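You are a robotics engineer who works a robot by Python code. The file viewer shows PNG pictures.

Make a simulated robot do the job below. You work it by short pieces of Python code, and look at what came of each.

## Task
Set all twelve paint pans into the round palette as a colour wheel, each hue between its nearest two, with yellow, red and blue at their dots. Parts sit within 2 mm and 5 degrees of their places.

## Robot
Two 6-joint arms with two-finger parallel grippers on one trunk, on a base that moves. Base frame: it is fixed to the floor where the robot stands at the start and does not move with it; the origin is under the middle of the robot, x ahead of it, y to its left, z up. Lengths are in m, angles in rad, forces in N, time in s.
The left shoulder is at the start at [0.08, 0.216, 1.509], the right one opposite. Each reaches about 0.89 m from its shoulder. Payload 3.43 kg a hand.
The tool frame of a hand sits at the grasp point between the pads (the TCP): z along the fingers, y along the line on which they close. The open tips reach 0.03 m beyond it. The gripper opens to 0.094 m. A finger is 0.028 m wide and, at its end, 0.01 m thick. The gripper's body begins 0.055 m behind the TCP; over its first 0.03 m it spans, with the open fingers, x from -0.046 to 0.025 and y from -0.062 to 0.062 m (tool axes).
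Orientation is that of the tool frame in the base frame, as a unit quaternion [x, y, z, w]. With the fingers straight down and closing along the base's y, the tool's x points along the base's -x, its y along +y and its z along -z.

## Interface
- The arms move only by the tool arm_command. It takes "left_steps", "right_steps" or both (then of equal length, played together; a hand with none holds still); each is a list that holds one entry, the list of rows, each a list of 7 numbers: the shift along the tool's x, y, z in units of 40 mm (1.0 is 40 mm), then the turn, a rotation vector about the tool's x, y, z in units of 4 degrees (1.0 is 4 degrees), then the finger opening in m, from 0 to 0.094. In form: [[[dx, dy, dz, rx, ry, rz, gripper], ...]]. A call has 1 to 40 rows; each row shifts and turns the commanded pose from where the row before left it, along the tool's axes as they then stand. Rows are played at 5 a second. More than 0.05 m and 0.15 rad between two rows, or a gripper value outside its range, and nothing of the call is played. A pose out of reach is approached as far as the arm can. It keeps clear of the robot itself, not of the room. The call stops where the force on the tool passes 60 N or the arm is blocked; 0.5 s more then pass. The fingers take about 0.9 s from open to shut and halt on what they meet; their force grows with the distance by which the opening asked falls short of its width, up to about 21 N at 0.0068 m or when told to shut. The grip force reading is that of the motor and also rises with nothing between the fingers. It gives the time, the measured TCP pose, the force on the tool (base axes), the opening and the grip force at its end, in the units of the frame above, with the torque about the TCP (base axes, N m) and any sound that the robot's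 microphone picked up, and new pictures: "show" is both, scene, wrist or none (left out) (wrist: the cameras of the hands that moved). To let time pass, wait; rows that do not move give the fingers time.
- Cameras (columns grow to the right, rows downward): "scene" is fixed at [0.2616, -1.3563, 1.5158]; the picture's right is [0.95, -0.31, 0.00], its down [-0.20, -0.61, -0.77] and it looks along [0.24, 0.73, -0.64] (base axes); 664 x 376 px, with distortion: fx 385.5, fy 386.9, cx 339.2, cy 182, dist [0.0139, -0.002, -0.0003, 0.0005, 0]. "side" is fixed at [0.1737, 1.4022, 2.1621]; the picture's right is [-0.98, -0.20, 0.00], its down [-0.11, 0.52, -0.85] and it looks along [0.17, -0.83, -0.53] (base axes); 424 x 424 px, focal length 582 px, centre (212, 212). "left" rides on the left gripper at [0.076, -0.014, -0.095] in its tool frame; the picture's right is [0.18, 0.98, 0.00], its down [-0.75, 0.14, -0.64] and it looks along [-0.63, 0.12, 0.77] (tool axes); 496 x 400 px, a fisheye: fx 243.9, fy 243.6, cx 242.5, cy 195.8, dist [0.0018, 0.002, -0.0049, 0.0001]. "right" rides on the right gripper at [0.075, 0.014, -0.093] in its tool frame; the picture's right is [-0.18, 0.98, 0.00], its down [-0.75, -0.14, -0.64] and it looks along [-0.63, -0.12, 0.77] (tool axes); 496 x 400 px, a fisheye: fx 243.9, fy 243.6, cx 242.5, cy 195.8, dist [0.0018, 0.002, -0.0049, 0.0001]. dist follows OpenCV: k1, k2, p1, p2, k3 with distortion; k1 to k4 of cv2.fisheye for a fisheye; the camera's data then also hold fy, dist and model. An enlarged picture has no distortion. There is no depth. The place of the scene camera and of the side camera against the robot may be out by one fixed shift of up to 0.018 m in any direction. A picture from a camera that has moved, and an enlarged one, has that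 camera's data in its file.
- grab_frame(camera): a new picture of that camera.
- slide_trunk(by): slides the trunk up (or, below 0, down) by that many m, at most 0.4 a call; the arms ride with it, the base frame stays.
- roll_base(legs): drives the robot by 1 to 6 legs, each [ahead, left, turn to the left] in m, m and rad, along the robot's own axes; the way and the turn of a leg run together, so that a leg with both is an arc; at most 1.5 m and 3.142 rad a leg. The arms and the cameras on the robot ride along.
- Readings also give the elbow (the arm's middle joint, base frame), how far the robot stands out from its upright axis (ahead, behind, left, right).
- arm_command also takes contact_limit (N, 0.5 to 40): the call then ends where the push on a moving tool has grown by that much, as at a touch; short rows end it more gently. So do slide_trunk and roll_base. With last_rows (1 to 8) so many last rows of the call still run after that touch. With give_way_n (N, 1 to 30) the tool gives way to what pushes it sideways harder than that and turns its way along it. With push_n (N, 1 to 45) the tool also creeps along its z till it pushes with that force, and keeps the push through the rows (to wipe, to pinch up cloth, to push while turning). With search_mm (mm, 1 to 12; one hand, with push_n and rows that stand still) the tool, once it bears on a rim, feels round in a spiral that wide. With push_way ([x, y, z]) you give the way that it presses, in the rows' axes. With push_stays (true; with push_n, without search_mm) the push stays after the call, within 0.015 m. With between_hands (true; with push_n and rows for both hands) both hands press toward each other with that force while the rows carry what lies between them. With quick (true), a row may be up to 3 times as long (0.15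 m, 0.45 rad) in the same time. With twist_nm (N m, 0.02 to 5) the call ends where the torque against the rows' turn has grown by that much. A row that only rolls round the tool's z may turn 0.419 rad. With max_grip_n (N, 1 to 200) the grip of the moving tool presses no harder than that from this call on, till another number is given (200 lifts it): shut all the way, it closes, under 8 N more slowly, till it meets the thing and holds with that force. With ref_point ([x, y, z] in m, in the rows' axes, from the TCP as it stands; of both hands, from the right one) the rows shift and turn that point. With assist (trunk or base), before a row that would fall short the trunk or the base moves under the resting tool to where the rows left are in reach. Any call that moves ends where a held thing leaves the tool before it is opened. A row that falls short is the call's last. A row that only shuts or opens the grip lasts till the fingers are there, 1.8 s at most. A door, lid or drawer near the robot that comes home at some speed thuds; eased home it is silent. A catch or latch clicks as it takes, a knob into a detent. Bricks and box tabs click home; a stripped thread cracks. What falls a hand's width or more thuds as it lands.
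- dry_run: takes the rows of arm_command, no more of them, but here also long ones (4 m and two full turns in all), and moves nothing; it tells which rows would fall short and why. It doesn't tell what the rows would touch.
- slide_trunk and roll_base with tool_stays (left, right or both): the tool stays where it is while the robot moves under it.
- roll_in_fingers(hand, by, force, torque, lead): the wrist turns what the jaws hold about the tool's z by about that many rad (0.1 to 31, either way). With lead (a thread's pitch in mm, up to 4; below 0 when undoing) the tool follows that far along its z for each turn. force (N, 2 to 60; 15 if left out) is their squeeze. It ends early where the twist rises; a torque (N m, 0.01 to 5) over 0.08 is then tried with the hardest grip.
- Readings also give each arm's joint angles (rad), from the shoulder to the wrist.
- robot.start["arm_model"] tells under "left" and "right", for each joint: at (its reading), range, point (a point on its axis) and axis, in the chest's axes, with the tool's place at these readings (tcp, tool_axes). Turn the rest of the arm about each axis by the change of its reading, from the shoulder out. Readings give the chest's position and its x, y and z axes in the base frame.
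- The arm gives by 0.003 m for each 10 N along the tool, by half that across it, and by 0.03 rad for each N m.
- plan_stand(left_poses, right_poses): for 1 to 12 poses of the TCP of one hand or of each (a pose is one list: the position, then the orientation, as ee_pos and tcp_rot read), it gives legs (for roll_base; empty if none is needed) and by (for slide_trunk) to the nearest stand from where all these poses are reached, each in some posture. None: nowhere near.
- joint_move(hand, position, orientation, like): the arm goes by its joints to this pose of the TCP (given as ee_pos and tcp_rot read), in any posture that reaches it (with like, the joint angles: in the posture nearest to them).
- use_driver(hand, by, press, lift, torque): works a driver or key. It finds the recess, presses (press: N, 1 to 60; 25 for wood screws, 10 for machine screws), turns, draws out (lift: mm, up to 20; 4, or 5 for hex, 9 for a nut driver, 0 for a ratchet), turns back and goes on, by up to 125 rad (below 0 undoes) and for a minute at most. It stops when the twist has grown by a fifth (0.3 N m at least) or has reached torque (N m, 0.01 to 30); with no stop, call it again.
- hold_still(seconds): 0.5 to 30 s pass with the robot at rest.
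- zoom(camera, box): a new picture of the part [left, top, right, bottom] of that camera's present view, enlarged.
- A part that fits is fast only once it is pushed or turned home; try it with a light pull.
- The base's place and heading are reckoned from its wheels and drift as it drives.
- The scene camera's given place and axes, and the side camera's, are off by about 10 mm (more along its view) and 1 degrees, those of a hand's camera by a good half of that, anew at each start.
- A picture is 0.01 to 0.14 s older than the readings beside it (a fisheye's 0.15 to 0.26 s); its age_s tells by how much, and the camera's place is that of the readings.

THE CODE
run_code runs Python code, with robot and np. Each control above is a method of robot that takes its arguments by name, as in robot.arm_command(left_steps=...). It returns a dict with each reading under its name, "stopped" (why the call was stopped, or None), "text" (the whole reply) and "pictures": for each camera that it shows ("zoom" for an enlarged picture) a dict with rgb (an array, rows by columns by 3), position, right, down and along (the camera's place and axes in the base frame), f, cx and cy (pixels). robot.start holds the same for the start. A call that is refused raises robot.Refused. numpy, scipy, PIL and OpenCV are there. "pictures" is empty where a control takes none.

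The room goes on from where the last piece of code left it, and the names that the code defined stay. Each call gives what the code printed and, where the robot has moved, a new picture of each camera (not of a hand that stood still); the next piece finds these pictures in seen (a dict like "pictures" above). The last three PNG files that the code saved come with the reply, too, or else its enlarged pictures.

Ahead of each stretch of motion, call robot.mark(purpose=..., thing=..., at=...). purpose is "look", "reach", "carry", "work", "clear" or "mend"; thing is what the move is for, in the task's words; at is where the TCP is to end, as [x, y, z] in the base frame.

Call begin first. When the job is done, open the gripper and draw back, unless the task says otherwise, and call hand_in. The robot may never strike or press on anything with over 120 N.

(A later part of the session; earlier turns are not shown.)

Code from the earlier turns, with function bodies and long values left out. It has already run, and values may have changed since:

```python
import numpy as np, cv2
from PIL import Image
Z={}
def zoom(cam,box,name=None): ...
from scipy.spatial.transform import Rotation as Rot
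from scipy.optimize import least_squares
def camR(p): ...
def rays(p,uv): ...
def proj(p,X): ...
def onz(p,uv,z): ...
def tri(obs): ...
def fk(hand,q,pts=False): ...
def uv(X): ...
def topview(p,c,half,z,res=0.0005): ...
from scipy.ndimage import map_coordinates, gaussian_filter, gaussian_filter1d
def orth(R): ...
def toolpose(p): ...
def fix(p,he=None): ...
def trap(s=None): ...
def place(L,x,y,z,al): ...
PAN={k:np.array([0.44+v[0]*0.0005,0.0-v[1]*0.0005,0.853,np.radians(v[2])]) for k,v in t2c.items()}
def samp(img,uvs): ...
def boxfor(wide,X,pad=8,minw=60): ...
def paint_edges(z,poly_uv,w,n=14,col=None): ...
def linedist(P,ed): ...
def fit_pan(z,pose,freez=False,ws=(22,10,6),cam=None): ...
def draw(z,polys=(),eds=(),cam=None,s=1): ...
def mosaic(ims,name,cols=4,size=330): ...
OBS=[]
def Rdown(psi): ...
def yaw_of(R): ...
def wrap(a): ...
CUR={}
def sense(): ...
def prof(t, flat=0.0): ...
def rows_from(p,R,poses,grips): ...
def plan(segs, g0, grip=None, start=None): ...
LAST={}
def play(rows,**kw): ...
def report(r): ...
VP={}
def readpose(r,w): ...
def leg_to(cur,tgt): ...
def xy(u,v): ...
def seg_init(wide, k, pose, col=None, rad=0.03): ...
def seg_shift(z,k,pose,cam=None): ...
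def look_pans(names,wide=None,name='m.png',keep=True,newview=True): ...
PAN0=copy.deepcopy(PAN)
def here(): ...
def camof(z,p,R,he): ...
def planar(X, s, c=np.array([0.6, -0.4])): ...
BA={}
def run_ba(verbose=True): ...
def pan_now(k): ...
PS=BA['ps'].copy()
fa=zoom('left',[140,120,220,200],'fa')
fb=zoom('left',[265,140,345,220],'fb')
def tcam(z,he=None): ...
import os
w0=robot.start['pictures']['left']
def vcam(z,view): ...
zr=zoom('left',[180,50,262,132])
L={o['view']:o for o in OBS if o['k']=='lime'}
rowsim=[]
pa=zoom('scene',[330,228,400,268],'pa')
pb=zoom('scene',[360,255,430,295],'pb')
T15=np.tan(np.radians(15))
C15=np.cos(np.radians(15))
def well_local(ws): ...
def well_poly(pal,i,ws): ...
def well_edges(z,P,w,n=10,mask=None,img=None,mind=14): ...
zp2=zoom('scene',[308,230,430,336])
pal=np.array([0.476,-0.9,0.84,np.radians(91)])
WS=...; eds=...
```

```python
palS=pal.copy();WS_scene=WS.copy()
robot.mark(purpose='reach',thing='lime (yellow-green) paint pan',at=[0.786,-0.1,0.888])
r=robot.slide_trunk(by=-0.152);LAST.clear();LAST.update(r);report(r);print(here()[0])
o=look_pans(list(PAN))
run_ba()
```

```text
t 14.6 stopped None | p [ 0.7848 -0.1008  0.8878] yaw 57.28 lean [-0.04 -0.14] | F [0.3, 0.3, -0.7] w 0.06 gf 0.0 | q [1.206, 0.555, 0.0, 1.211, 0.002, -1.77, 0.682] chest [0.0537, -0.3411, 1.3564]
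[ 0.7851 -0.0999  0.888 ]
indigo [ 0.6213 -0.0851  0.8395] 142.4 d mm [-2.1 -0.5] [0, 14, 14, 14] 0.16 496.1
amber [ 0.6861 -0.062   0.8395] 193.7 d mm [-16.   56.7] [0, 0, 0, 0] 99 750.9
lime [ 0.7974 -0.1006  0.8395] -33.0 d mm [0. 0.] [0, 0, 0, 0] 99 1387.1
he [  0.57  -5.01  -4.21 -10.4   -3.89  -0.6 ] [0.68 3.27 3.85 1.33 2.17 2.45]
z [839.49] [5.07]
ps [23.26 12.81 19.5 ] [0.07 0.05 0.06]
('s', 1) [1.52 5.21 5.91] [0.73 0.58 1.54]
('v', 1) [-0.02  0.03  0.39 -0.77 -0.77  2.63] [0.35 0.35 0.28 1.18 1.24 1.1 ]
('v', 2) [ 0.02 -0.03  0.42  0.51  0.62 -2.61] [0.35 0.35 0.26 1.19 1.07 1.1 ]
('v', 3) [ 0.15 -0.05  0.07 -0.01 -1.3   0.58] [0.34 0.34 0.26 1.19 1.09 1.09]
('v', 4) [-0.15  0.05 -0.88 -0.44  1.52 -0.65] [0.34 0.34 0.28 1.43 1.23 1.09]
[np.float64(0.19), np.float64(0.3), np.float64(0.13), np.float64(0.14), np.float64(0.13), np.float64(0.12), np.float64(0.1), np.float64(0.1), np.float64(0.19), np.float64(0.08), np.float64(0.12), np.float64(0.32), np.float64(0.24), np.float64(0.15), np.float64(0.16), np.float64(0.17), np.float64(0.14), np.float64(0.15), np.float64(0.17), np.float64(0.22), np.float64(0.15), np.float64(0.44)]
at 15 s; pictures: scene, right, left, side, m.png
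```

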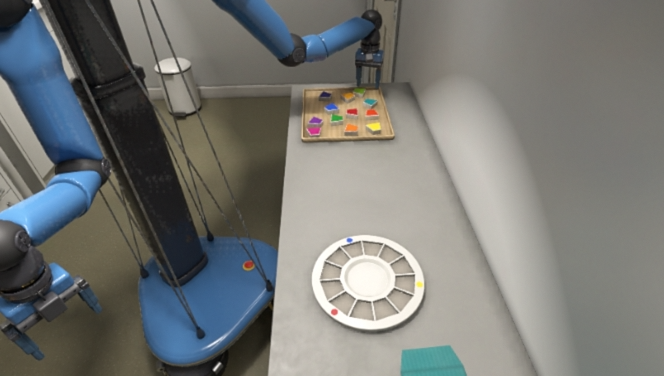

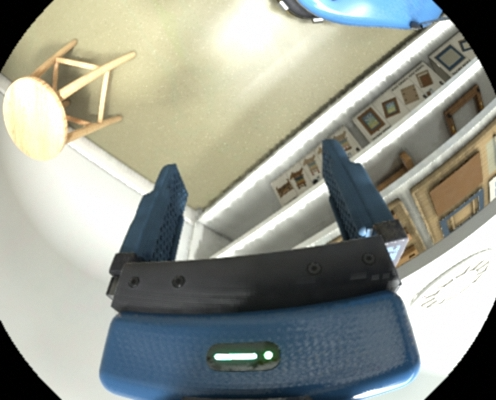

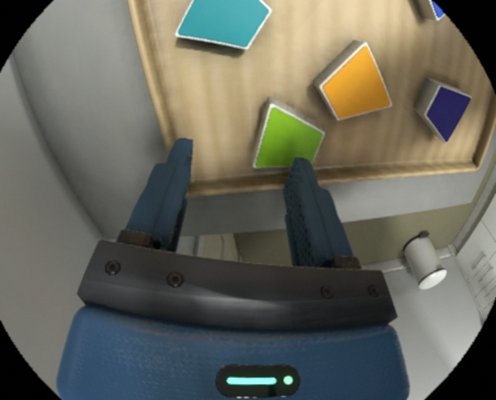

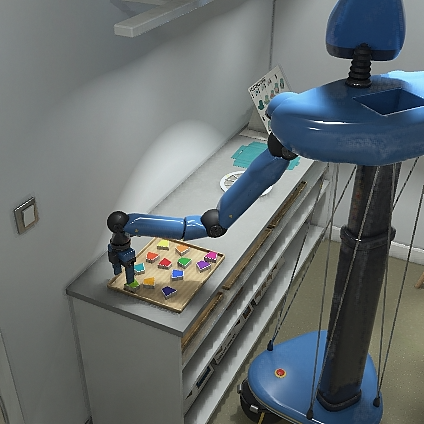

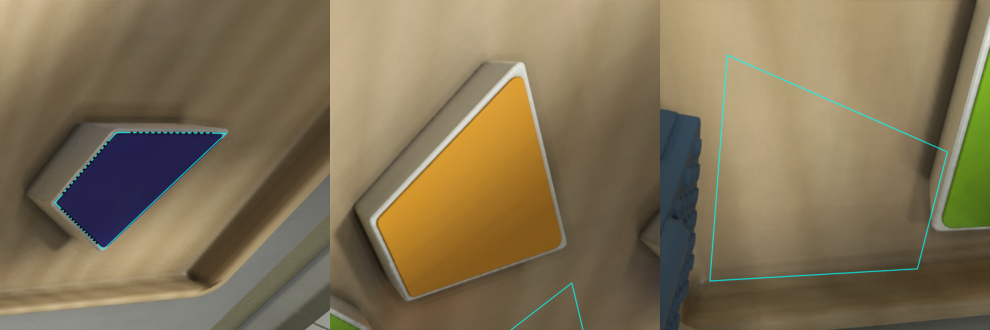

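```python
print(r['text'])
zs=zoom('scene',[295,75,405,150]);zd=zoom('side',[100,225,230,320])
Image.fromarray(np.vstack([np.hstack([Z['s_tray']['rgb'],zs['rgb']]),np.pad(np.hstack([Z['d_tray']['rgb'],zd['rgb']]),((0,0),(0,1328-848),(0,0)))])).save('m.png')
zl=zoom('left',[150,0,410,200],'zl')
```

```text
clock: 14.6
left_ee_pos: [0.7855, -0.1002, 0.8878]
left_tcp_rot: [-0.48, 0.878, 0.0, -0.002]
left_wrist_force: [0.3, 0.3, -0.7]
left_ft_torque: [-0.03, 0.01, -0.01]
left_grip_width: 0.06
left_finger_force: 0.0
left_joint angles: [1.206, 0.555, 0.0, 1.211, 0.002, -1.77, 0.682]
left_elbow: [0.4819, -0.1976, 1.0685]
right_ee_pos: [-0.0946, -0.8451, 0.8846]
right_tcp_rot: [0.43, 0.903, -0.001, 0.0]
right_wrist_force: [-0.4, -0.7, 0.5]
right_ft_torque: [0.01, 0.0, -0.01]
right_grip_width: 0.0937
right_finger_force: 0.1
right_joint angles: [0.782, -0.096, 0.0, 2.091, 0.0, -1.995, -0.782]
right_elbow: [-0.0642, -0.5415, 0.9933]
trunk travel left (down, up): [-0.688, 0.152]
robot x, y, heading: [0.0553, -0.3448, -0.891]
stands out: [0.352, 0.383, 0.77, 0.494]
chest position: [0.0537, -0.3411, 1.3564]
chest axes: [[0.6307, -0.776, 0.0001], [0.776, 0.6307, 0.0], [-0.0001, 0.0, 1.0]]
at 15 s; pictures: m.png, zl.png
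```

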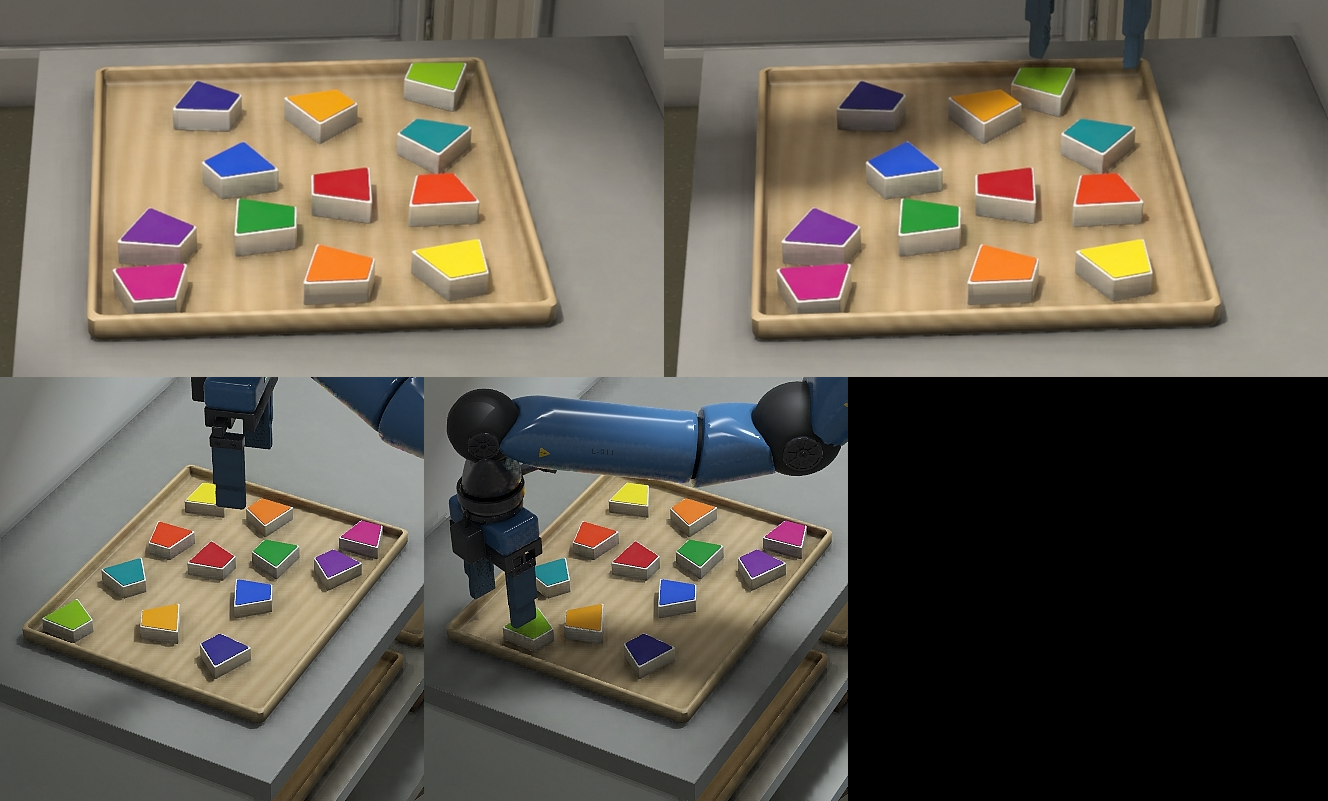

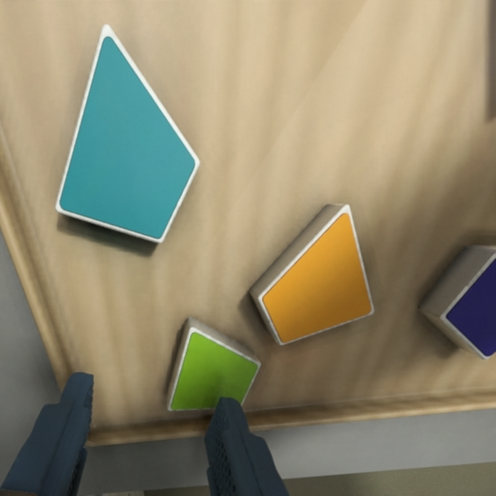

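```python
def paint_edges(z,poly_uv,w,n=14,col=None):
    img=gaussian_filter(z['rgb'].astype(float),(0.7,0.7,0));H,W=img.shape[:2]
    c=poly_uv.mean(0)
    if col is None:
        g=c+(poly_uv-c)[None]*np.linspace(0,0.5,6)[:,None,None]
        col=np.median(samp(img,g).reshape(-1,3),0)
    out=[];t=np.arange(-w,w+8,0.25);ch=np.argmin(col)
    for e in range(4):
        a,b=poly_uv[e],poly_uv[(e+1)%4];d=(b-a)/np.linalg.norm(b-a);nn=np.array([d[1],-d[0]])
        if nn@(a-c)<0: nn=-nn
        for f in np.linspace(0.14,0.86,n):
            p0=a+(b-a)*f;uvs=p0+t[:,None]*nn
            if uvs.min()<1 or uvs[:,0].max()>W-2 or uvs[:,1].max()>H-2: continue
            pr=samp(img,uvs);c0=np.median(pr[:6],0)
            if c0@col/np.linalg.norm(c0)/np.linalg.norm(col)<np.cos(np.radians(9)): continue
            s=pr[:,ch]-c0[ch];i=np.argmax(s>28)
            if s[i]<=28: continue
            pk=s[i:i+20].max();j=i+np.argmax(s[i:i+20]);rim=pr[j]
            if pk<38 or rim.min()<0.62*rim.max() or (rim[2]>1.25*rim[0] and rim.max()<130): continue
            k=j
            while k>0 and s[k]>pk/2:k-=1
            out.append((e,*(p0+(t[k]+0.25*(pk/2-s[k])/(s[k+1]-s[k]))*nn)))
    return np.array(out).reshape(-1,3)
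def fit_pan(z,pose,freez=False,ws=(22,10,6),cam=None):
    cam=fix(z) if cam is None else cam
    pose=np.array(pose,float)
    for w in ws:
        P=proj(cam,place(trap(),*pose));w=min(w,0.25*np.linalg.norm(P[0]-P[2]))
        ed=paint_edges(z,P,w)
        if len(ed)<12: return pose,ed,99
        idx=[0,1,2,3] if freez else [0,1,3];x0=pose[idx].copy();sg=np.array([0.005]*(len(idx)-1)+[0.15])
        def res(x):
            q=pose.copy();q[idx]=x
            return linedist(proj(cam,place(trap(),*q)),ed)
        r=least_squares(lambda x:np.r_[res(x),(x-x0)/sg],x0,loss='soft_l1',f_scale=0.7,x_scale=sg)
        pose[idx]=r.x
    e=res(r.x);good=np.abs(e)<max(2.0,3*np.median(np.abs(e)))
    return pose,ed[good],np.sqrt(np.mean(e[good]**2))
# the lime pan's earlier sightings belong to its old place
for ob in OBS:
    if ob['k']=='lime': ob['k']='lime0'
PAN0['lime0']=PAN0['lime'].copy();BA['lime0']=BA.pop('lime')
c=onz(fix(zl),[(209,370)],0.8395)[0];print(c)
PAN['lime']=np.array([c[0],c[1],0.8395,np.radians(-28)])
o=look_pans(['lime','amber','indigo'],newview=False)
```

```text
[ 0.753  -0.1019  0.8395]
lime [ 0.753  -0.1019  0.8395] -28.0 d mm [0. 0.] [0, 0, 0, 0] 99 1218.9
amber [ 0.7001 -0.1193  0.8395] 193.9 d mm [-2.1 -0.6] [14, 14, 14, 14] 0.61 750.9
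indigo [ 0.6212 -0.085   0.8395] 142.4 d mm [-2.2 -0.4] [14, 14, 14, 14] 0.64 496.1
at 15 s; pictures: m.png
```

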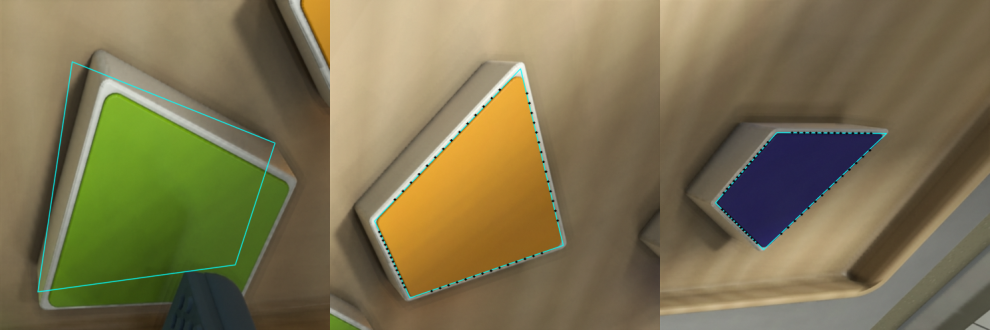

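```python
zz=zoom('left',boxfor(CUR['wide'],place(trap(),*PAN['lime']),pad=10))
C=onz(fix(zz),np.array([(46,308),(107,90),(291,184)])*496/330,0.8395);print(C)
d=C[1]-C[0];al=np.arctan2(d[1],d[0])+np.pi/2;print(np.degrees(al))
m=(C[0]+C[1])/2-PS[2]*np.array([np.cos(al),np.sin(al),0])
PAN['lime']=np.array([m[0],m[1],0.8395,al]);PAN0['lime']=PAN['lime'].copy()
o=look_pans(['lime'],newview=False)
run_ba();HE=BA['he'].copy();PS=BA['ps'].copy()
for k in PAN: PAN[k]=pan_now(k)
print(PAN['lime'],PAN['amber'])
```

```text
[[ 0.7809 -0.0861  0.8395]
 [ 0.7552 -0.1247  0.8395]
 [ 0.7284 -0.0948  0.8395]]
-33.630930571810715
lime [ 0.7516 -0.095   0.8395] -33.6 d mm [-0.2 -0.4] [14, 10, 14, 14] 1.08 1203.0
he [ 0.51 -4.73 -3.26 -9.18 -3.99 -0.14] [0.66 3.26 3.84 1.17 1.8  2.1 ]
z [840.66] [5.01]
ps [23.14 12.73 19.39] [0.05 0.03 0.04]
('s', 1) [1.44 5.25 5.21] [0.68 0.58 1.43]
('v', 1) [-0.02  0.03  0.36 -0.61 -1.3   2.63] [0.35 0.35 0.28 1.14 1.17 1.1 ]
('v', 2) [ 0.02 -0.03  0.55  0.64  0.07 -2.62] [0.35 0.35 0.25 1.19 1.03 1.1 ]
('v', 3) [ 0.27 -0.08  0.17  0.09 -1.91 -0.1 ] [0.31 0.34 0.25 1.18 1.03 0.94]
('v', 4) [-0.8   0.08 -0.9  -0.37  2.71 -0.98] [0.26 0.29 0.25 1.3  1.1  0.93]
('v', 5) [ 0.53 -0.   -0.18 -0.87  0.14  0.99] [0.26 0.29 0.29 1.34 1.07 1.  ]
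[np.float64(0.2), np.float64(0.31), np.float64(0.12), np.float64(0.14), np.float64(0.12), np.float64(0.11), np.float64(0.11), np.float64(0.1), np.float64(0.18), np.float64(0.09), np.float64(0.13), np.float64(0.34), np.float64(0.23), np.float64(0.15), np.float64(0.17), np.float64(0.18), np.float64(0.14), np.float64(0.16), np.float64(0.17), np.float64(0.23), np.float64(0.12), np.float64(0.33), np.float64(0.14), np.float64(0.51), np.float64(0.2)]
[ 0.7528 -0.0945  0.8407 -0.5901] [ 0.7017 -0.1185  0.8407  3.3852]
at 15 s; pictures: m.png
```

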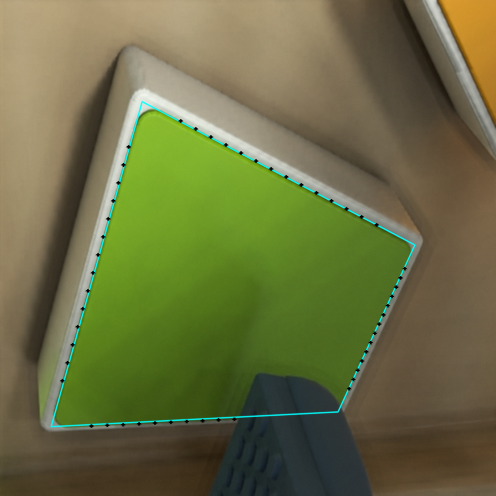

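```python
FING=[(fa,(341.3,146.7),0.014,-1,0.06,2.0),(fb,(179.3,121.3),0.014,1,0.06,2.0),(fb,(102,323),-0.014,1,0.06,2.0)]
def finger_res(he,e):
    out=[(proj(tcam(z,he),[[x,s*(w/2+e),0.03]])[0]-u)/sg for z,u,x,s,w,sg in FING]
    u=proj(tcam(w0,he),[[0.014,-(0.04685+e),0.03],[0.014,0.04685+e,0.03]])
    return np.concatenate(out+[[((u[1,0]-u[0,0])-155.6)/0.4]])
def run_ba(verbose=True):
    obs=[o for o in OBS if o['kind']=='pan'];wob=[o for o in OBS if o['kind']=='well']
    names=sorted({o['k'] for o in obs});views=sorted({o['view'] for o in OBS});stands=sorted({o['stand'] for o in obs}-{0})
    spec=[('he',np.zeros(6),[.005]*3+[.009]*3),('z',[0.84],[.1]),('ps',[0.0232,0.0128,0.0193],[.01]*3),('e',[0.001],[0.001])]
    if wob: spec+=[('pal',PAL,[.05,.05,.05,.1]),('ws',WS,[.01]*3)]
    spec+=[(k,PAN0[k][[0,1,3]],[.1,.1,1]) for k in names]+[(('s',s),np.zeros(3),[.03,.03,.03]) for s in stands]+[(('v',v),np.zeros(6),[.0004]*3+[.0015]*3) for v in views]
    idx={};x0=[];sg=[];xi=[]
    for n,m,s in spec: idx[n]=slice(len(x0),len(x0)+len(m));x0+=list(m);sg+=list(s);xi+=list(BA.get(n,m))
    x0,sg,xi=map(np.array,(x0,sg,xi))
    def res(x,split=False):
        out=[]
        for o in obs+wob:
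            v=VP[o['view']];dv=x[idx[('v',o['view'])]]
            cam=camof(o['z'],v['p']+dv[:3],Rot.from_rotvec(dv[3:]).as_matrix()@v['R'],x[idx['he']])
            if o['kind']=='pan':
                a=x[idx[o['k']]];X=place(trap(x[idx['ps']]),a[0],a[1],x[idx['z']][0],a[2])
                if o['stand']: X=planar(X,x[idx[('s',o['stand'])]])
            else: X=well_poly(x[idx['pal']],o['k'],x[idx['ws']])
            out.append(linedist(proj(cam,X),o['ed'])/1.2)
        return out if split else np.concatenate(out+[(x-x0)/sg,finger_res(x[idx['he']],x[idx['e']][0])])
    r=least_squares(res,xi,x_scale=np.minimum(sg,0.003),max_nfev=12);x=r.x
    sd=np.sqrt(np.diag(np.linalg.inv(r.jac.T@r.jac)))
    for n in idx: BA[n]=x[idx[n]].copy()
    if verbose:
        for n in idx:
            if n in('he','z','ps','e','pal','ws') or isinstance(n,tuple): print(n,(x[idx[n]]*1000).round(2),(sd[idx[n]]*1000).round(2))
        print(np.round([1.2*np.sqrt(np.mean(e**2)) for e in res(x,True)],2),finger_res(BA['he'],BA['e'][0]))
run_ba();HE=BA['he'].copy();PS=BA['ps'].copy()
for k in PAN: PAN[k]=pan_now(k)
def fix(z,he=None):
    p,R=here();return camof(z,p,R,HE if he is None else he)
def rel_pan(k,guess,name=None,freez=True,ws=(14,8,6),seg=True):
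    z=zoom('left',boxfor(CUR['wide'],place(trap(),*guess),pad=10))
    g=seg_shift(z,k,guess) if seg else guess
    pose,ed,rms=fit_pan(z,g,freez=freez,ws=ws);p,R=here()
    loc=R.T@(pose[:3]-p);cnt=[int((ed[:,0]==e).sum()) for e in range(4)]
    print(k,'pose',pose[:3],np.degrees(pose[3]).round(2),'in tool mm',(loc*1000).round(2),'yaw rel',np.degrees(wrap(2*(pose[3]+np.pi/2-yaw_of(R)))/2).round(2),cnt,round(rms,2))
    im=draw(z,[place(trap(),*pose)],[ed])
    if name: Image.fromarray(im).save(name)
    return pose,dict(z=z,ed=ed,rms=rms,cnt=cnt,im=im,loc=loc)
pose,info=rel_pan('lime',PAN['lime'])
GD=0.0075
p,R=here();psi=yaw_of(R)
tz=pose[2]+0.03-GD
rows=plan([([pose[0]-p[0],pose[1]-p[1],0,wrap(pose[3]+np.pi/2-psi)],0,4,0),([0,0,tz-p[2],0],2,6,0)],0.053,start=(p,Rdown(psi)))
robot.mark(purpose='reach',thing='lime (yellow-green) paint pan',at=[float(pose[0]),float(pose[1]),float(tz)])
r=play(rows);print(here()[0])
pose,info=rel_pan('lime',pose,'m.png')
```

```text
he [ 0.65 -4.91 -3.22 -9.02 -2.94 -1.32] [0.26 0.25 0.84 1.16 1.71 1.91]
z [840.47] [0.85]
ps [23.14 12.73 19.4 ] [0.05 0.04 0.04]
e [0.7] [0.25]
('s', 1) [1.36 4.91 5.12] [0.69 0.56 1.42]
('v', 1) [-0.07 -0.06  0.39 -0.71 -1.18  2.59] [0.32 0.35 0.31 1.09 1.15 1.1 ]
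('v', 2) [ 0.07  0.07  0.61  0.85  0.3  -2.57] [0.32 0.35 0.27 1.15 1.03 1.1 ]
('v', 3) [ 0.26 -0.23  0.17 -0.06 -1.72 -0.22] [0.34 0.37 0.27 1.17 1.04 0.93]
('v', 4) [-0.82  0.15 -0.96 -0.16  2.5  -1.1 ] [0.29 0.31 0.27 1.31 1.12 0.93]
('v', 5) [ 0.56  0.07 -0.21 -0.85  0.11  0.84] [0.29 0.31 0.32 1.34 1.07 0.99]
[0.2  0.31 0.12 0.14 0.11 0.11 0.12 0.09 0.18 0.1  0.13 0.33 0.23 0.14 0.17 0.18 0.16 0.16 0.17 0.23 0.11 0.31 0.13 0.51 0.2 ] [ 0.0011  0.6717  0.1055 -0.7061  0.0282 -0.048   0.1091]
lime pose [ 0.752  -0.0945  0.8406] -33.78 in tool mm [13.15 30.76 47.49] yaw rel -1.07 [14, 10, 14, 14] 0.17
rows 8 max step 0.0137 0.008
t 16.6 stopped None | p [ 0.7521 -0.0944  0.8631] yaw 56.42 lean [-0.17 -0.17] | F [0.5, -0.5, -0.4] w 0.0532 gf 0.0 | q [1.237, 0.454, 0.0, 1.297, 0.002, -1.756, 0.637] chest [0.0539, -0.3412, 1.3563]
[ 0.7518 -0.0939  0.8626]
lime pose [ 0.7524 -0.0935  0.8402] -33.82 in tool mm [-0.77 -0.29 22.34] yaw rel -0.26 [14, 14, 14, 14] 0.46
at 17 s; pictures: scene, left, side, m.png
```

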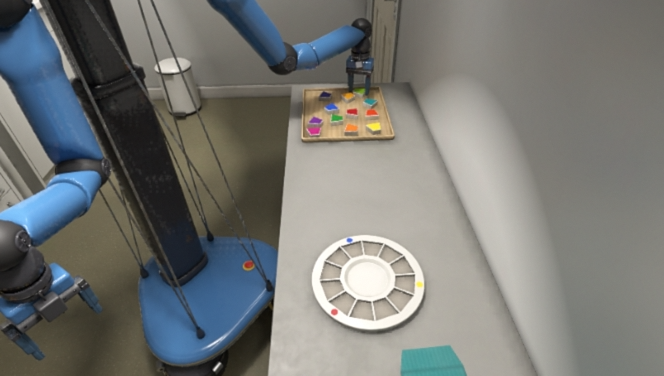

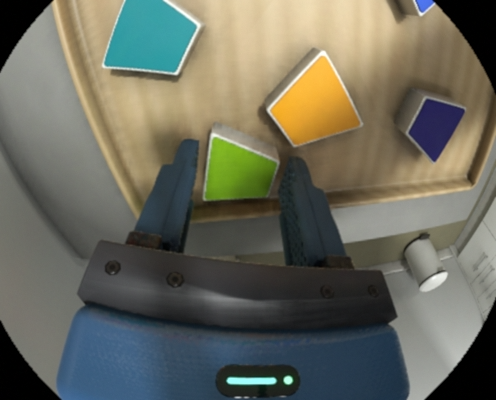

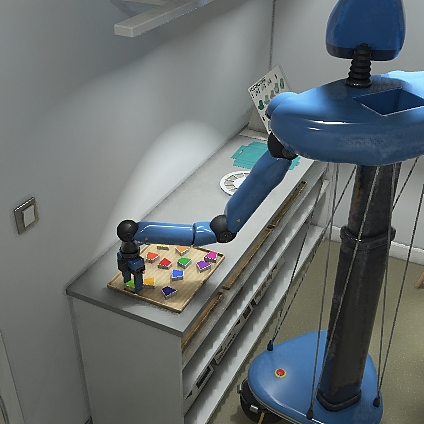

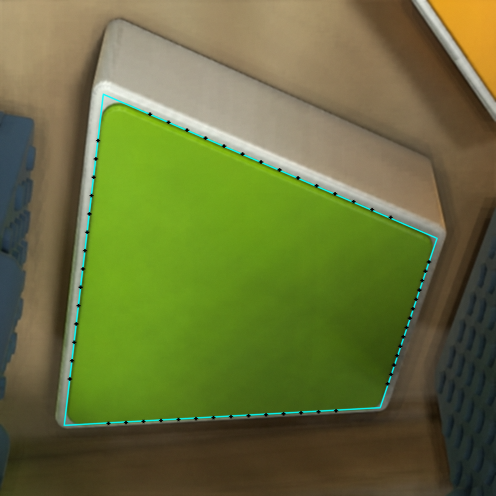

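```python
GC=0.030
p,R=here();psi=yaw_of(R)
robot.mark(purpose='reach',thing='lime (yellow-green) paint pan',at=[float(x) for x in p])
r=play([[0,0,0,0,0,0,GC]])
pose,info=rel_pan('lime',pose)
p,R=here()
robot.mark(purpose='carry',thing='lime (yellow-green) paint pan',at=[float(p[0]),float(p[1]),0.902])
r=play(plan([([0,0,0.902-p[2],0],0,5,0)],GC,start=(p,Rdown(psi))))
p,R=here();g=np.array([*(p+R@info['loc']),pose[3]])
pose,info=rel_pan('lime',g,'m.png')
zh=zoom('left',[195,112,295,212]);Image.fromarray(cv2.resize(zh['rgb'],None,fx=2,fy=2,interpolation=cv2.INTER_CUBIC)).save('f.png')
```

```text
t 17.6 stopped None | p [ 0.7521 -0.0944  0.8633] yaw 56.42 lean [-0.17 -0.17] | F [-0.6, -0.1, 0.0] w 0.0401 gf 21.4 | q [1.236, 0.456, 0.0, 1.297, 0.002, -1.756, 0.637] chest [0.0539, -0.3412, 1.3563]
lime pose [ 0.752  -0.0941  0.8415] -33.77 in tool mm [ 0.22  0.06 21.55] yaw rel -0.19 [8, 14, 2, 14] 0.39
rows 5 max step 0.0151 0.0
t 19.1 stopped None | p [ 0.7525 -0.0942  0.9007] yaw 56.48 lean [-0.06 -0.07] | F [0.1, -0.7, -0.6] w 0.0401 gf 21.2 | q [1.237, 0.468, 0.0, 1.396, 0.002, -1.869, 0.637] chest [0.054, -0.3412, 1.3563]
lime pose [ 0.7517 -0.0939  0.8799] -33.73 in tool mm [ 0.28  0.06 21.44] yaw rel -0.19 [8, 14, 1, 14] 0.31
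at 19 s; pictures: scene, left, side, m.png, f.png
```

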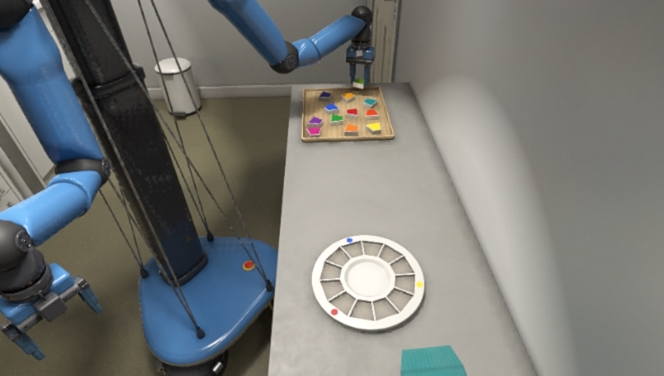

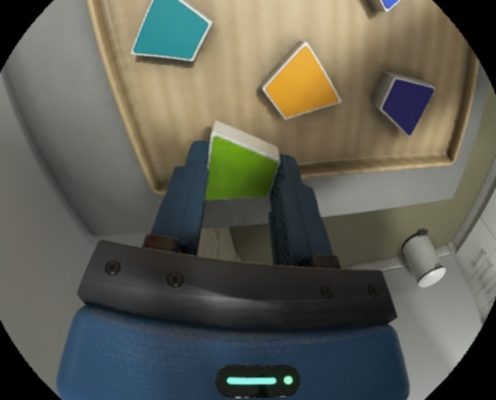

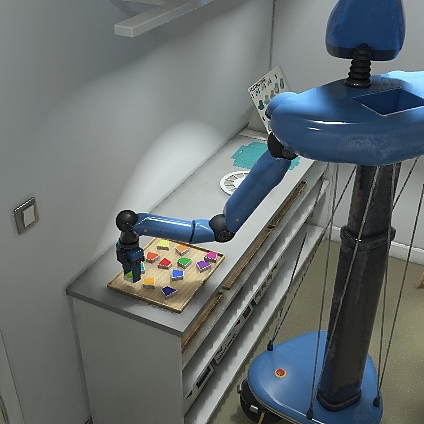

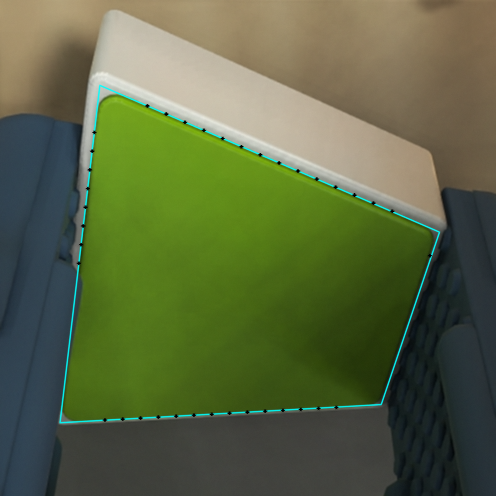

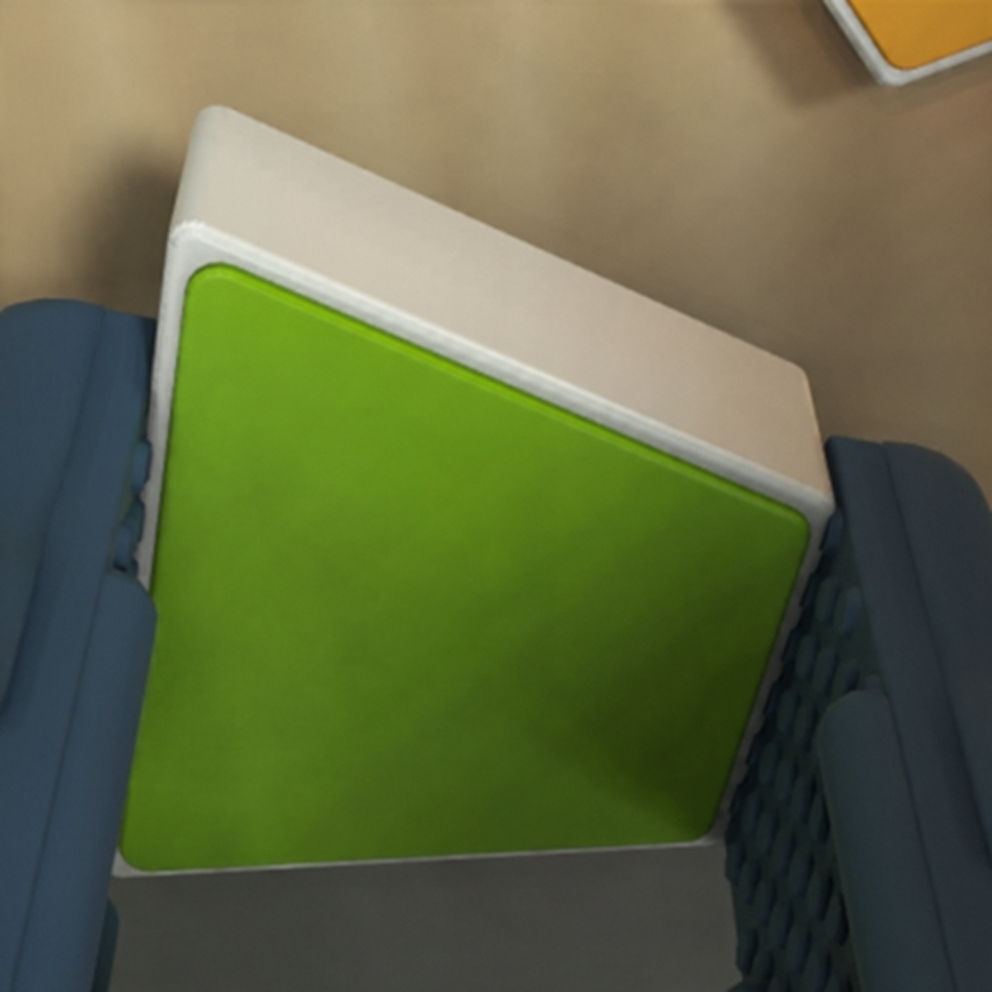

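```python
def offset_trap(s,r):
    a,b,d=s;k=(a-b)/(2*d);h=r*np.sqrt(1+k*k)
    return np.array([a+k*r+h,b-k*r+h,d+r])
def facing(X,campos):
    c=X.mean(0);out=[]
    for e in range(4):
        d=X[(e+1)%4]-X[e];up=np.cross(X[1]-X[0],X[2]-X[1]);n=np.cross(d,up);n/=np.linalg.norm(n)
        v=campos-(X[e]+X[(e+1)%4])/2;out.append(n@v/np.linalg.norm(v))
    return np.array(out)
def grad_edges(z,P,which,w,n=14,ming=2.0,lo=0.14,hi=0.86):
    img=gaussian_filter(z['rgb'].astype(float),(0.8,0.8,0));H,W=img.shape[:2];out=[];t=np.arange(-w-2,w+2.01,0.25)
    for e in which:
        a,b=P[e],P[(e+1)%4];d=(b-a)/np.linalg.norm(b-a);nn=np.array([d[1],-d[0]])
        for f in np.linspace(lo,hi,n):
            p0=a+(b-a)*f;uvs=p0+t[:,None]*nn
            if uvs.min()<4 or uvs[:,0].max()>W-5 or uvs[:,1].max()>H-5: continue
            pr=np.mean([samp(img,uvs+s*d) for s in(-3,-1.5,0,1.5,3)],0)
            g=np.linalg.norm(np.gradient(gaussian_filter1d(pr,2,axis=0),axis=0),axis=1)*4
            j=8+np.argmax(g[8:-8])
            if g[j]<ming or j in(8,len(t)-9): continue
            den=g[j-1]-2*g[j]+g[j+1];dj=0.5*(g[j-1]-g[j+1])/den if den else 0
            out.append((e,*(p0+(t[j]+0.25*dj)*nn)))
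    return np.array(out).reshape(-1,3)
def seglinedist(cam,Xs,ed):
    # Xs: (4,2,3) end points of the four edges
    U=proj(cam,Xs.reshape(-1,3)).reshape(4,2,2);e=ed[:,0].astype(int);a=U[e,0];d=U[e,1]-a;d/=np.linalg.norm(d,axis=1)[:,None]
    return (ed[:,1]-a[:,0])*d[:,1]-(ed[:,2]-a[:,1])*d[:,0]
def pan_model(cam,pos,Rp,sh):
    # sh: a,b,d, paint height, bottom offset, total height
    top=trap(sh[:3])@Rp.T+pos;f=facing(top,cam['position'])
    E=np.stack([top,np.roll(top,-1,0)],1)-(f>0)[:,None,None]*sh[3]*Rp[:,2]
    bot=(trap(offset_trap(sh[:3],sh[4]))-[0,0,sh[5]])@Rp.T+pos
    return E,bot,f
def Rz(a): return Rot.from_euler('z',a).as_matrix()
data=[]
for ob in OBS:
    cam=vcam(ob['z'],ob['view']);a=BA[ob['k']];X=np.array([a[0],a[1],BA['z'][0]]);al=a[2]
    if ob['stand']: X=planar(X,BA[('s',ob['stand'])]);al+=BA[('s',ob['stand'])][2]
    E,bot,f=pan_model(cam,X,Rz(al),[*PS,0,0.001,0.0182])
    be=grad_edges(ob['z'],proj(cam,bot),[e for e in range(4) if f[e]>0.15],5)
    data.append((cam,X,al,ob['ed'],be,ob))
def res(x,split=False):
    out=[]
    for i,(cam,X,al,ed,be,ob) in enumerate(data):
        q=x[6+4*i:10+4*i];E,bot,f=pan_model(cam,X+q[:3],Rz(al+q[3]),x[:6])
        out.append(np.r_[seglinedist(cam,E,ed)/0.5,linedist(proj(cam,bot),be)/1.0,q[2]/0.0002])
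    return out if split else np.concatenate(out)
rr=least_squares(res,np.r_[PS,0.0004,0.001,0.018,np.zeros(4*len(data))],loss='soft_l1',x_scale=0.001)
SH=rr.x[:6];print(SH*1000,np.sqrt(np.diag(np.linalg.inv(rr.jac.T@rr.jac)))[:6]*1000);print(np.round([np.sqrt(np.mean(e**2)) for e in res(rr.x,True)],2))
ims=[]
for i in(1,2,5,10,12,14,22,24):
    cam,X,al,ed,be,ob=data[i];q=rr.x[6+4*i:10+4*i];E,bot,f=pan_model(cam,X+q[:3],Rz(al+q[3]),SH)
    ims.append(draw(ob['z'],[bot],[be],cam=cam))
mosaic(ims,'m.png',4,400)
```

```text
[23.0705 12.6974 19.3438  0.2985  0.8594 18.0758] [0.0145 0.0123 0.0093 0.0429 0.0356 0.1199]
[0.78 0.8  0.78 0.73 0.5  0.27 0.89 0.27 0.87 0.28 1.36 0.34 0.7  0.97 0.93 0.29 0.9  0.89 0.73 1.26 0.76 0.67 0.43 0.66 0.46]
at 19 s; pictures: m.png
```

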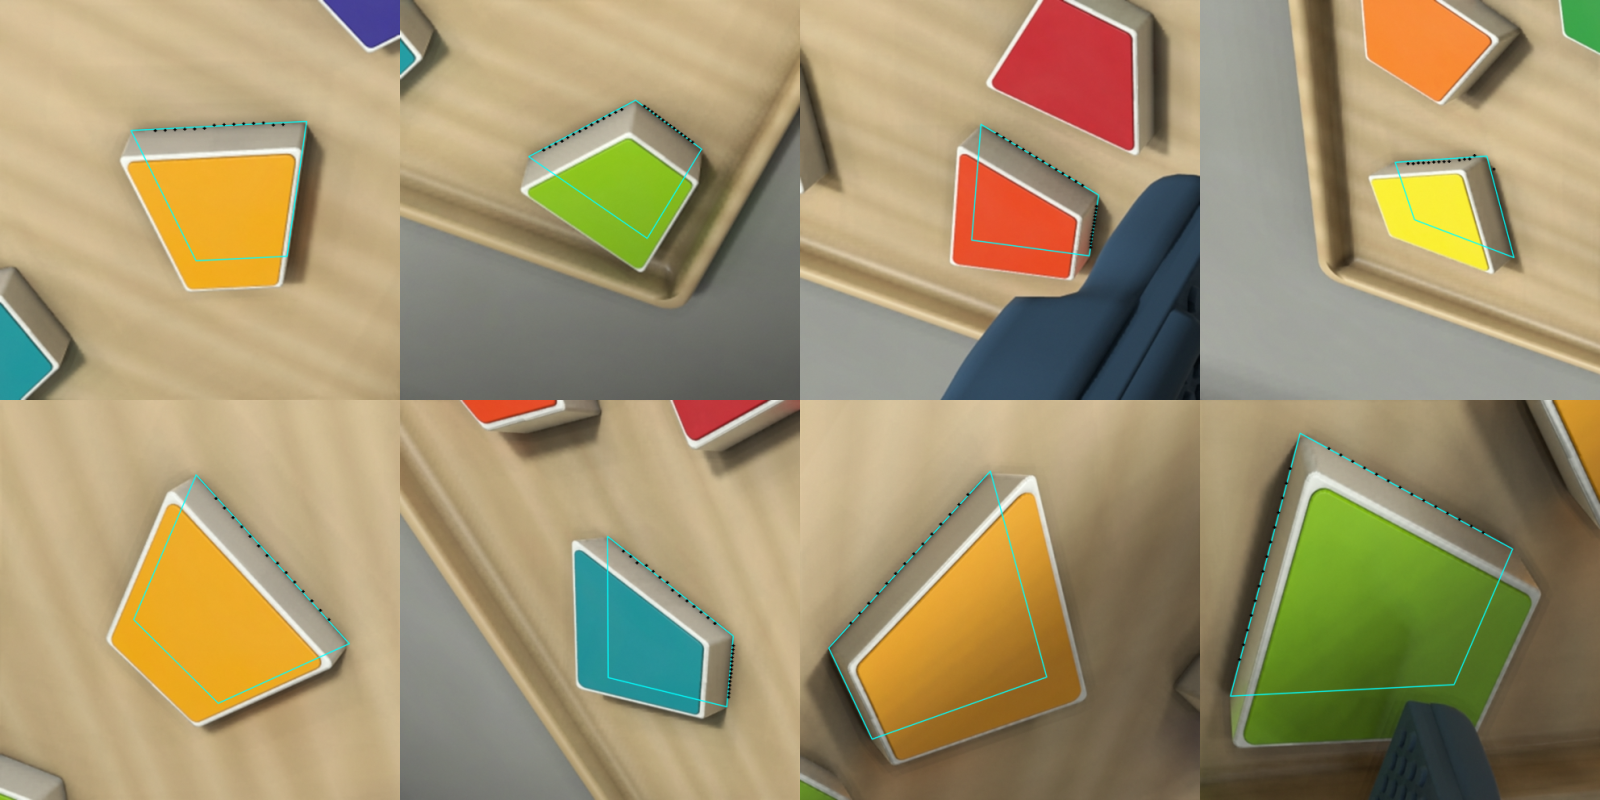

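```python
HBOX=[195,112,295,212]
FL=np.diag([-1.,1,-1])   # tool axes -> upright hand axes
def held(k,side,guess=None,z=None,name=None,free=False):
    # side: -1 where the pan's long side lies at the tool's -y.  Works in the upright hand frame (origin TCP).
    z=zoom('left',HBOX) if z is None else z
    cam=camof(z,np.zeros(3),FL,HE);al=side*np.pi/2
    x=np.array([0,0,-0.0225,0,0,0.]) if guess is None else guess.copy()
    x0=np.array([0,0,-0.0225,0,0,0.]);sg=np.array([0.004,0.002 if free else 0.0004,0.003,0.006,0.03,0.03 if free else 0.01])
    mod=lambda x:pan_model(cam,x[:3],Rot.from_rotvec(x[3:]).as_matrix()@Rz(al),SH)
    for it,w in enumerate((24,10,6,5)):
        E,bot,f=mod(x);P=proj(cam,E[:,0]);ed=paint_edges(z,P,w,n=20)
        be=grad_edges(z,proj(cam,bot),[e for e in(1,3) if f[e]>0.15],8,n=20) if it>=2 else np.zeros((0,3))
        def res(x):
            E,bot,f=mod(x)
            return np.r_[seglinedist(cam,E,ed)/0.7,linedist(proj(cam,bot),be)/0.7,(x-x0)/sg]
        rr=least_squares(res,x,loss='soft_l1',x_scale=sg);x=rr.x
    E,bot,f=mod(x);e=res(x)[:-6]*0.7;Rp=Rot.from_rotvec(x[3:]).as_matrix()
    b=x[:3]-SH[5]*Rp[:,2]
    print('held',k,'top mm',(x[:3]*1000).round(2),'rot deg',np.degrees(x[3:]).round(2),'bottom mm',(b*1000).round(2),[int((ed[:,0]==i).sum()) for i in range(4)],len(be),'rms',np.sqrt(np.mean(e**2)).round(2))
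    im=draw(z,[E[:,0],bot],[ed,be],cam=cam)
    if name: Image.fromarray(im).save(name)
    return dict(x=x,b=b,im=im,side=side,rms=np.sqrt(np.mean(e**2)))
H=held('lime',-1,name='m.png')
cur=np.array(LAST['robot x, y, heading']);u0,v0=uv([[cur[0],cur[1]]])[0];print(u0,v0)
def shoulder(): return np.array(LAST['chest position'])+np.array(LAST['chest axes']).T@np.array([0.0797,0.2158,0])
print(uv(shoulder()))
dv=-0.372-uv(shoulder())[0,1]
leg=leg_to(cur,[*xy(u0,v0+dv),cur[2]]);print(leg)
p,R=here()
robot.mark(purpose='carry',thing='lime (yellow-green) paint pan',at=[float(x) for x in p+np.array([*xy(0,dv),0])])
r=robot.roll_base(legs=[leg]);LAST.clear();LAST.update(r);report(r);print(r['robot x, y, heading'],uv(shoulder()))
STAND=2
o=look_pans([k for k in PAN if k!='lime'],name='f.png')
```

```text
held lime top mm [  0.25  -0.02 -22.22] rot deg [ 0.15 -0.74 -0.08] bottom mm [  0.49   0.03 -40.29] [11, 20, 0, 20] 20 rms 0.15
0.14179074 -0.31911582000000005
[[ 0.331  -0.1884]]
[0.10842725410709456, -0.1481283291459214, 0.0]
t 21.2 stopped None | p [ 0.7035 -0.2765  0.9008] yaw 56.31 lean [-0.1 -0.2] | F [0.8, 0.1, -0.2] w 0.0401 gf 21.7 | q [1.236, 0.468, 0.0, 1.396, 0.002, -1.868, 0.637] chest [0.0049, -0.5213, 1.3572]
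[0.0046, -0.5245, -0.888] [[ 0.33   -0.3755]]
indigo [ 0.6247 -0.0861  0.8405] 142.2 d mm [ 1.6 -1.5] [14, 14, 14, 14] 0.9 1350.6
amber [ 0.7015 -0.1176  0.8405] 206.2 d mm [0.1 1. ] [0, 0, 5, 3] 99 1672.9
blue [ 0.6143 -0.1832  0.8405] 12.4 d mm [ 1.3 -0.8] [14, 14, 14, 14] 0.96 1368.6
teal [ 0.76   -0.1875  0.8405] -51.6 d mm [ 0.8 -1.3] [14, 14, 14, 14] 0.82 1643.2
red [ 0.6728 -0.2347  0.8405] -18.7 d mm [0. 0.] [0, 0, 0, 0] 99 1586.9
verm [ 0.7354 -0.2621  0.8405] -102.9 d mm [0. 0.] [0, 0, 0, 0] 99 1425.5
green [ 0.6108 -0.2599  0.8405] 160.1 d mm [ 0.9 -0.4] [14, 14, 14, 14] 0.49 1037.2
violet [ 0.5385 -0.254   0.8405] 138.7 d mm [ 1.1 -0.1] [9, 14, 14, 14] 0.41 529.5
orange [ 0.6373 -0.3349  0.8405] 150.5 d mm [ 0.7 -0.3] [14, 14, 14, 14] 0.11 768.4
yellow [ 0.712  -0.3523  0.8405] 89.5 d mm [ 0.6 -0.5] [14, 14, 14, 14] 0.28 729.6
at 21 s; pictures: scene, right, left, side, m.png, f.png
```

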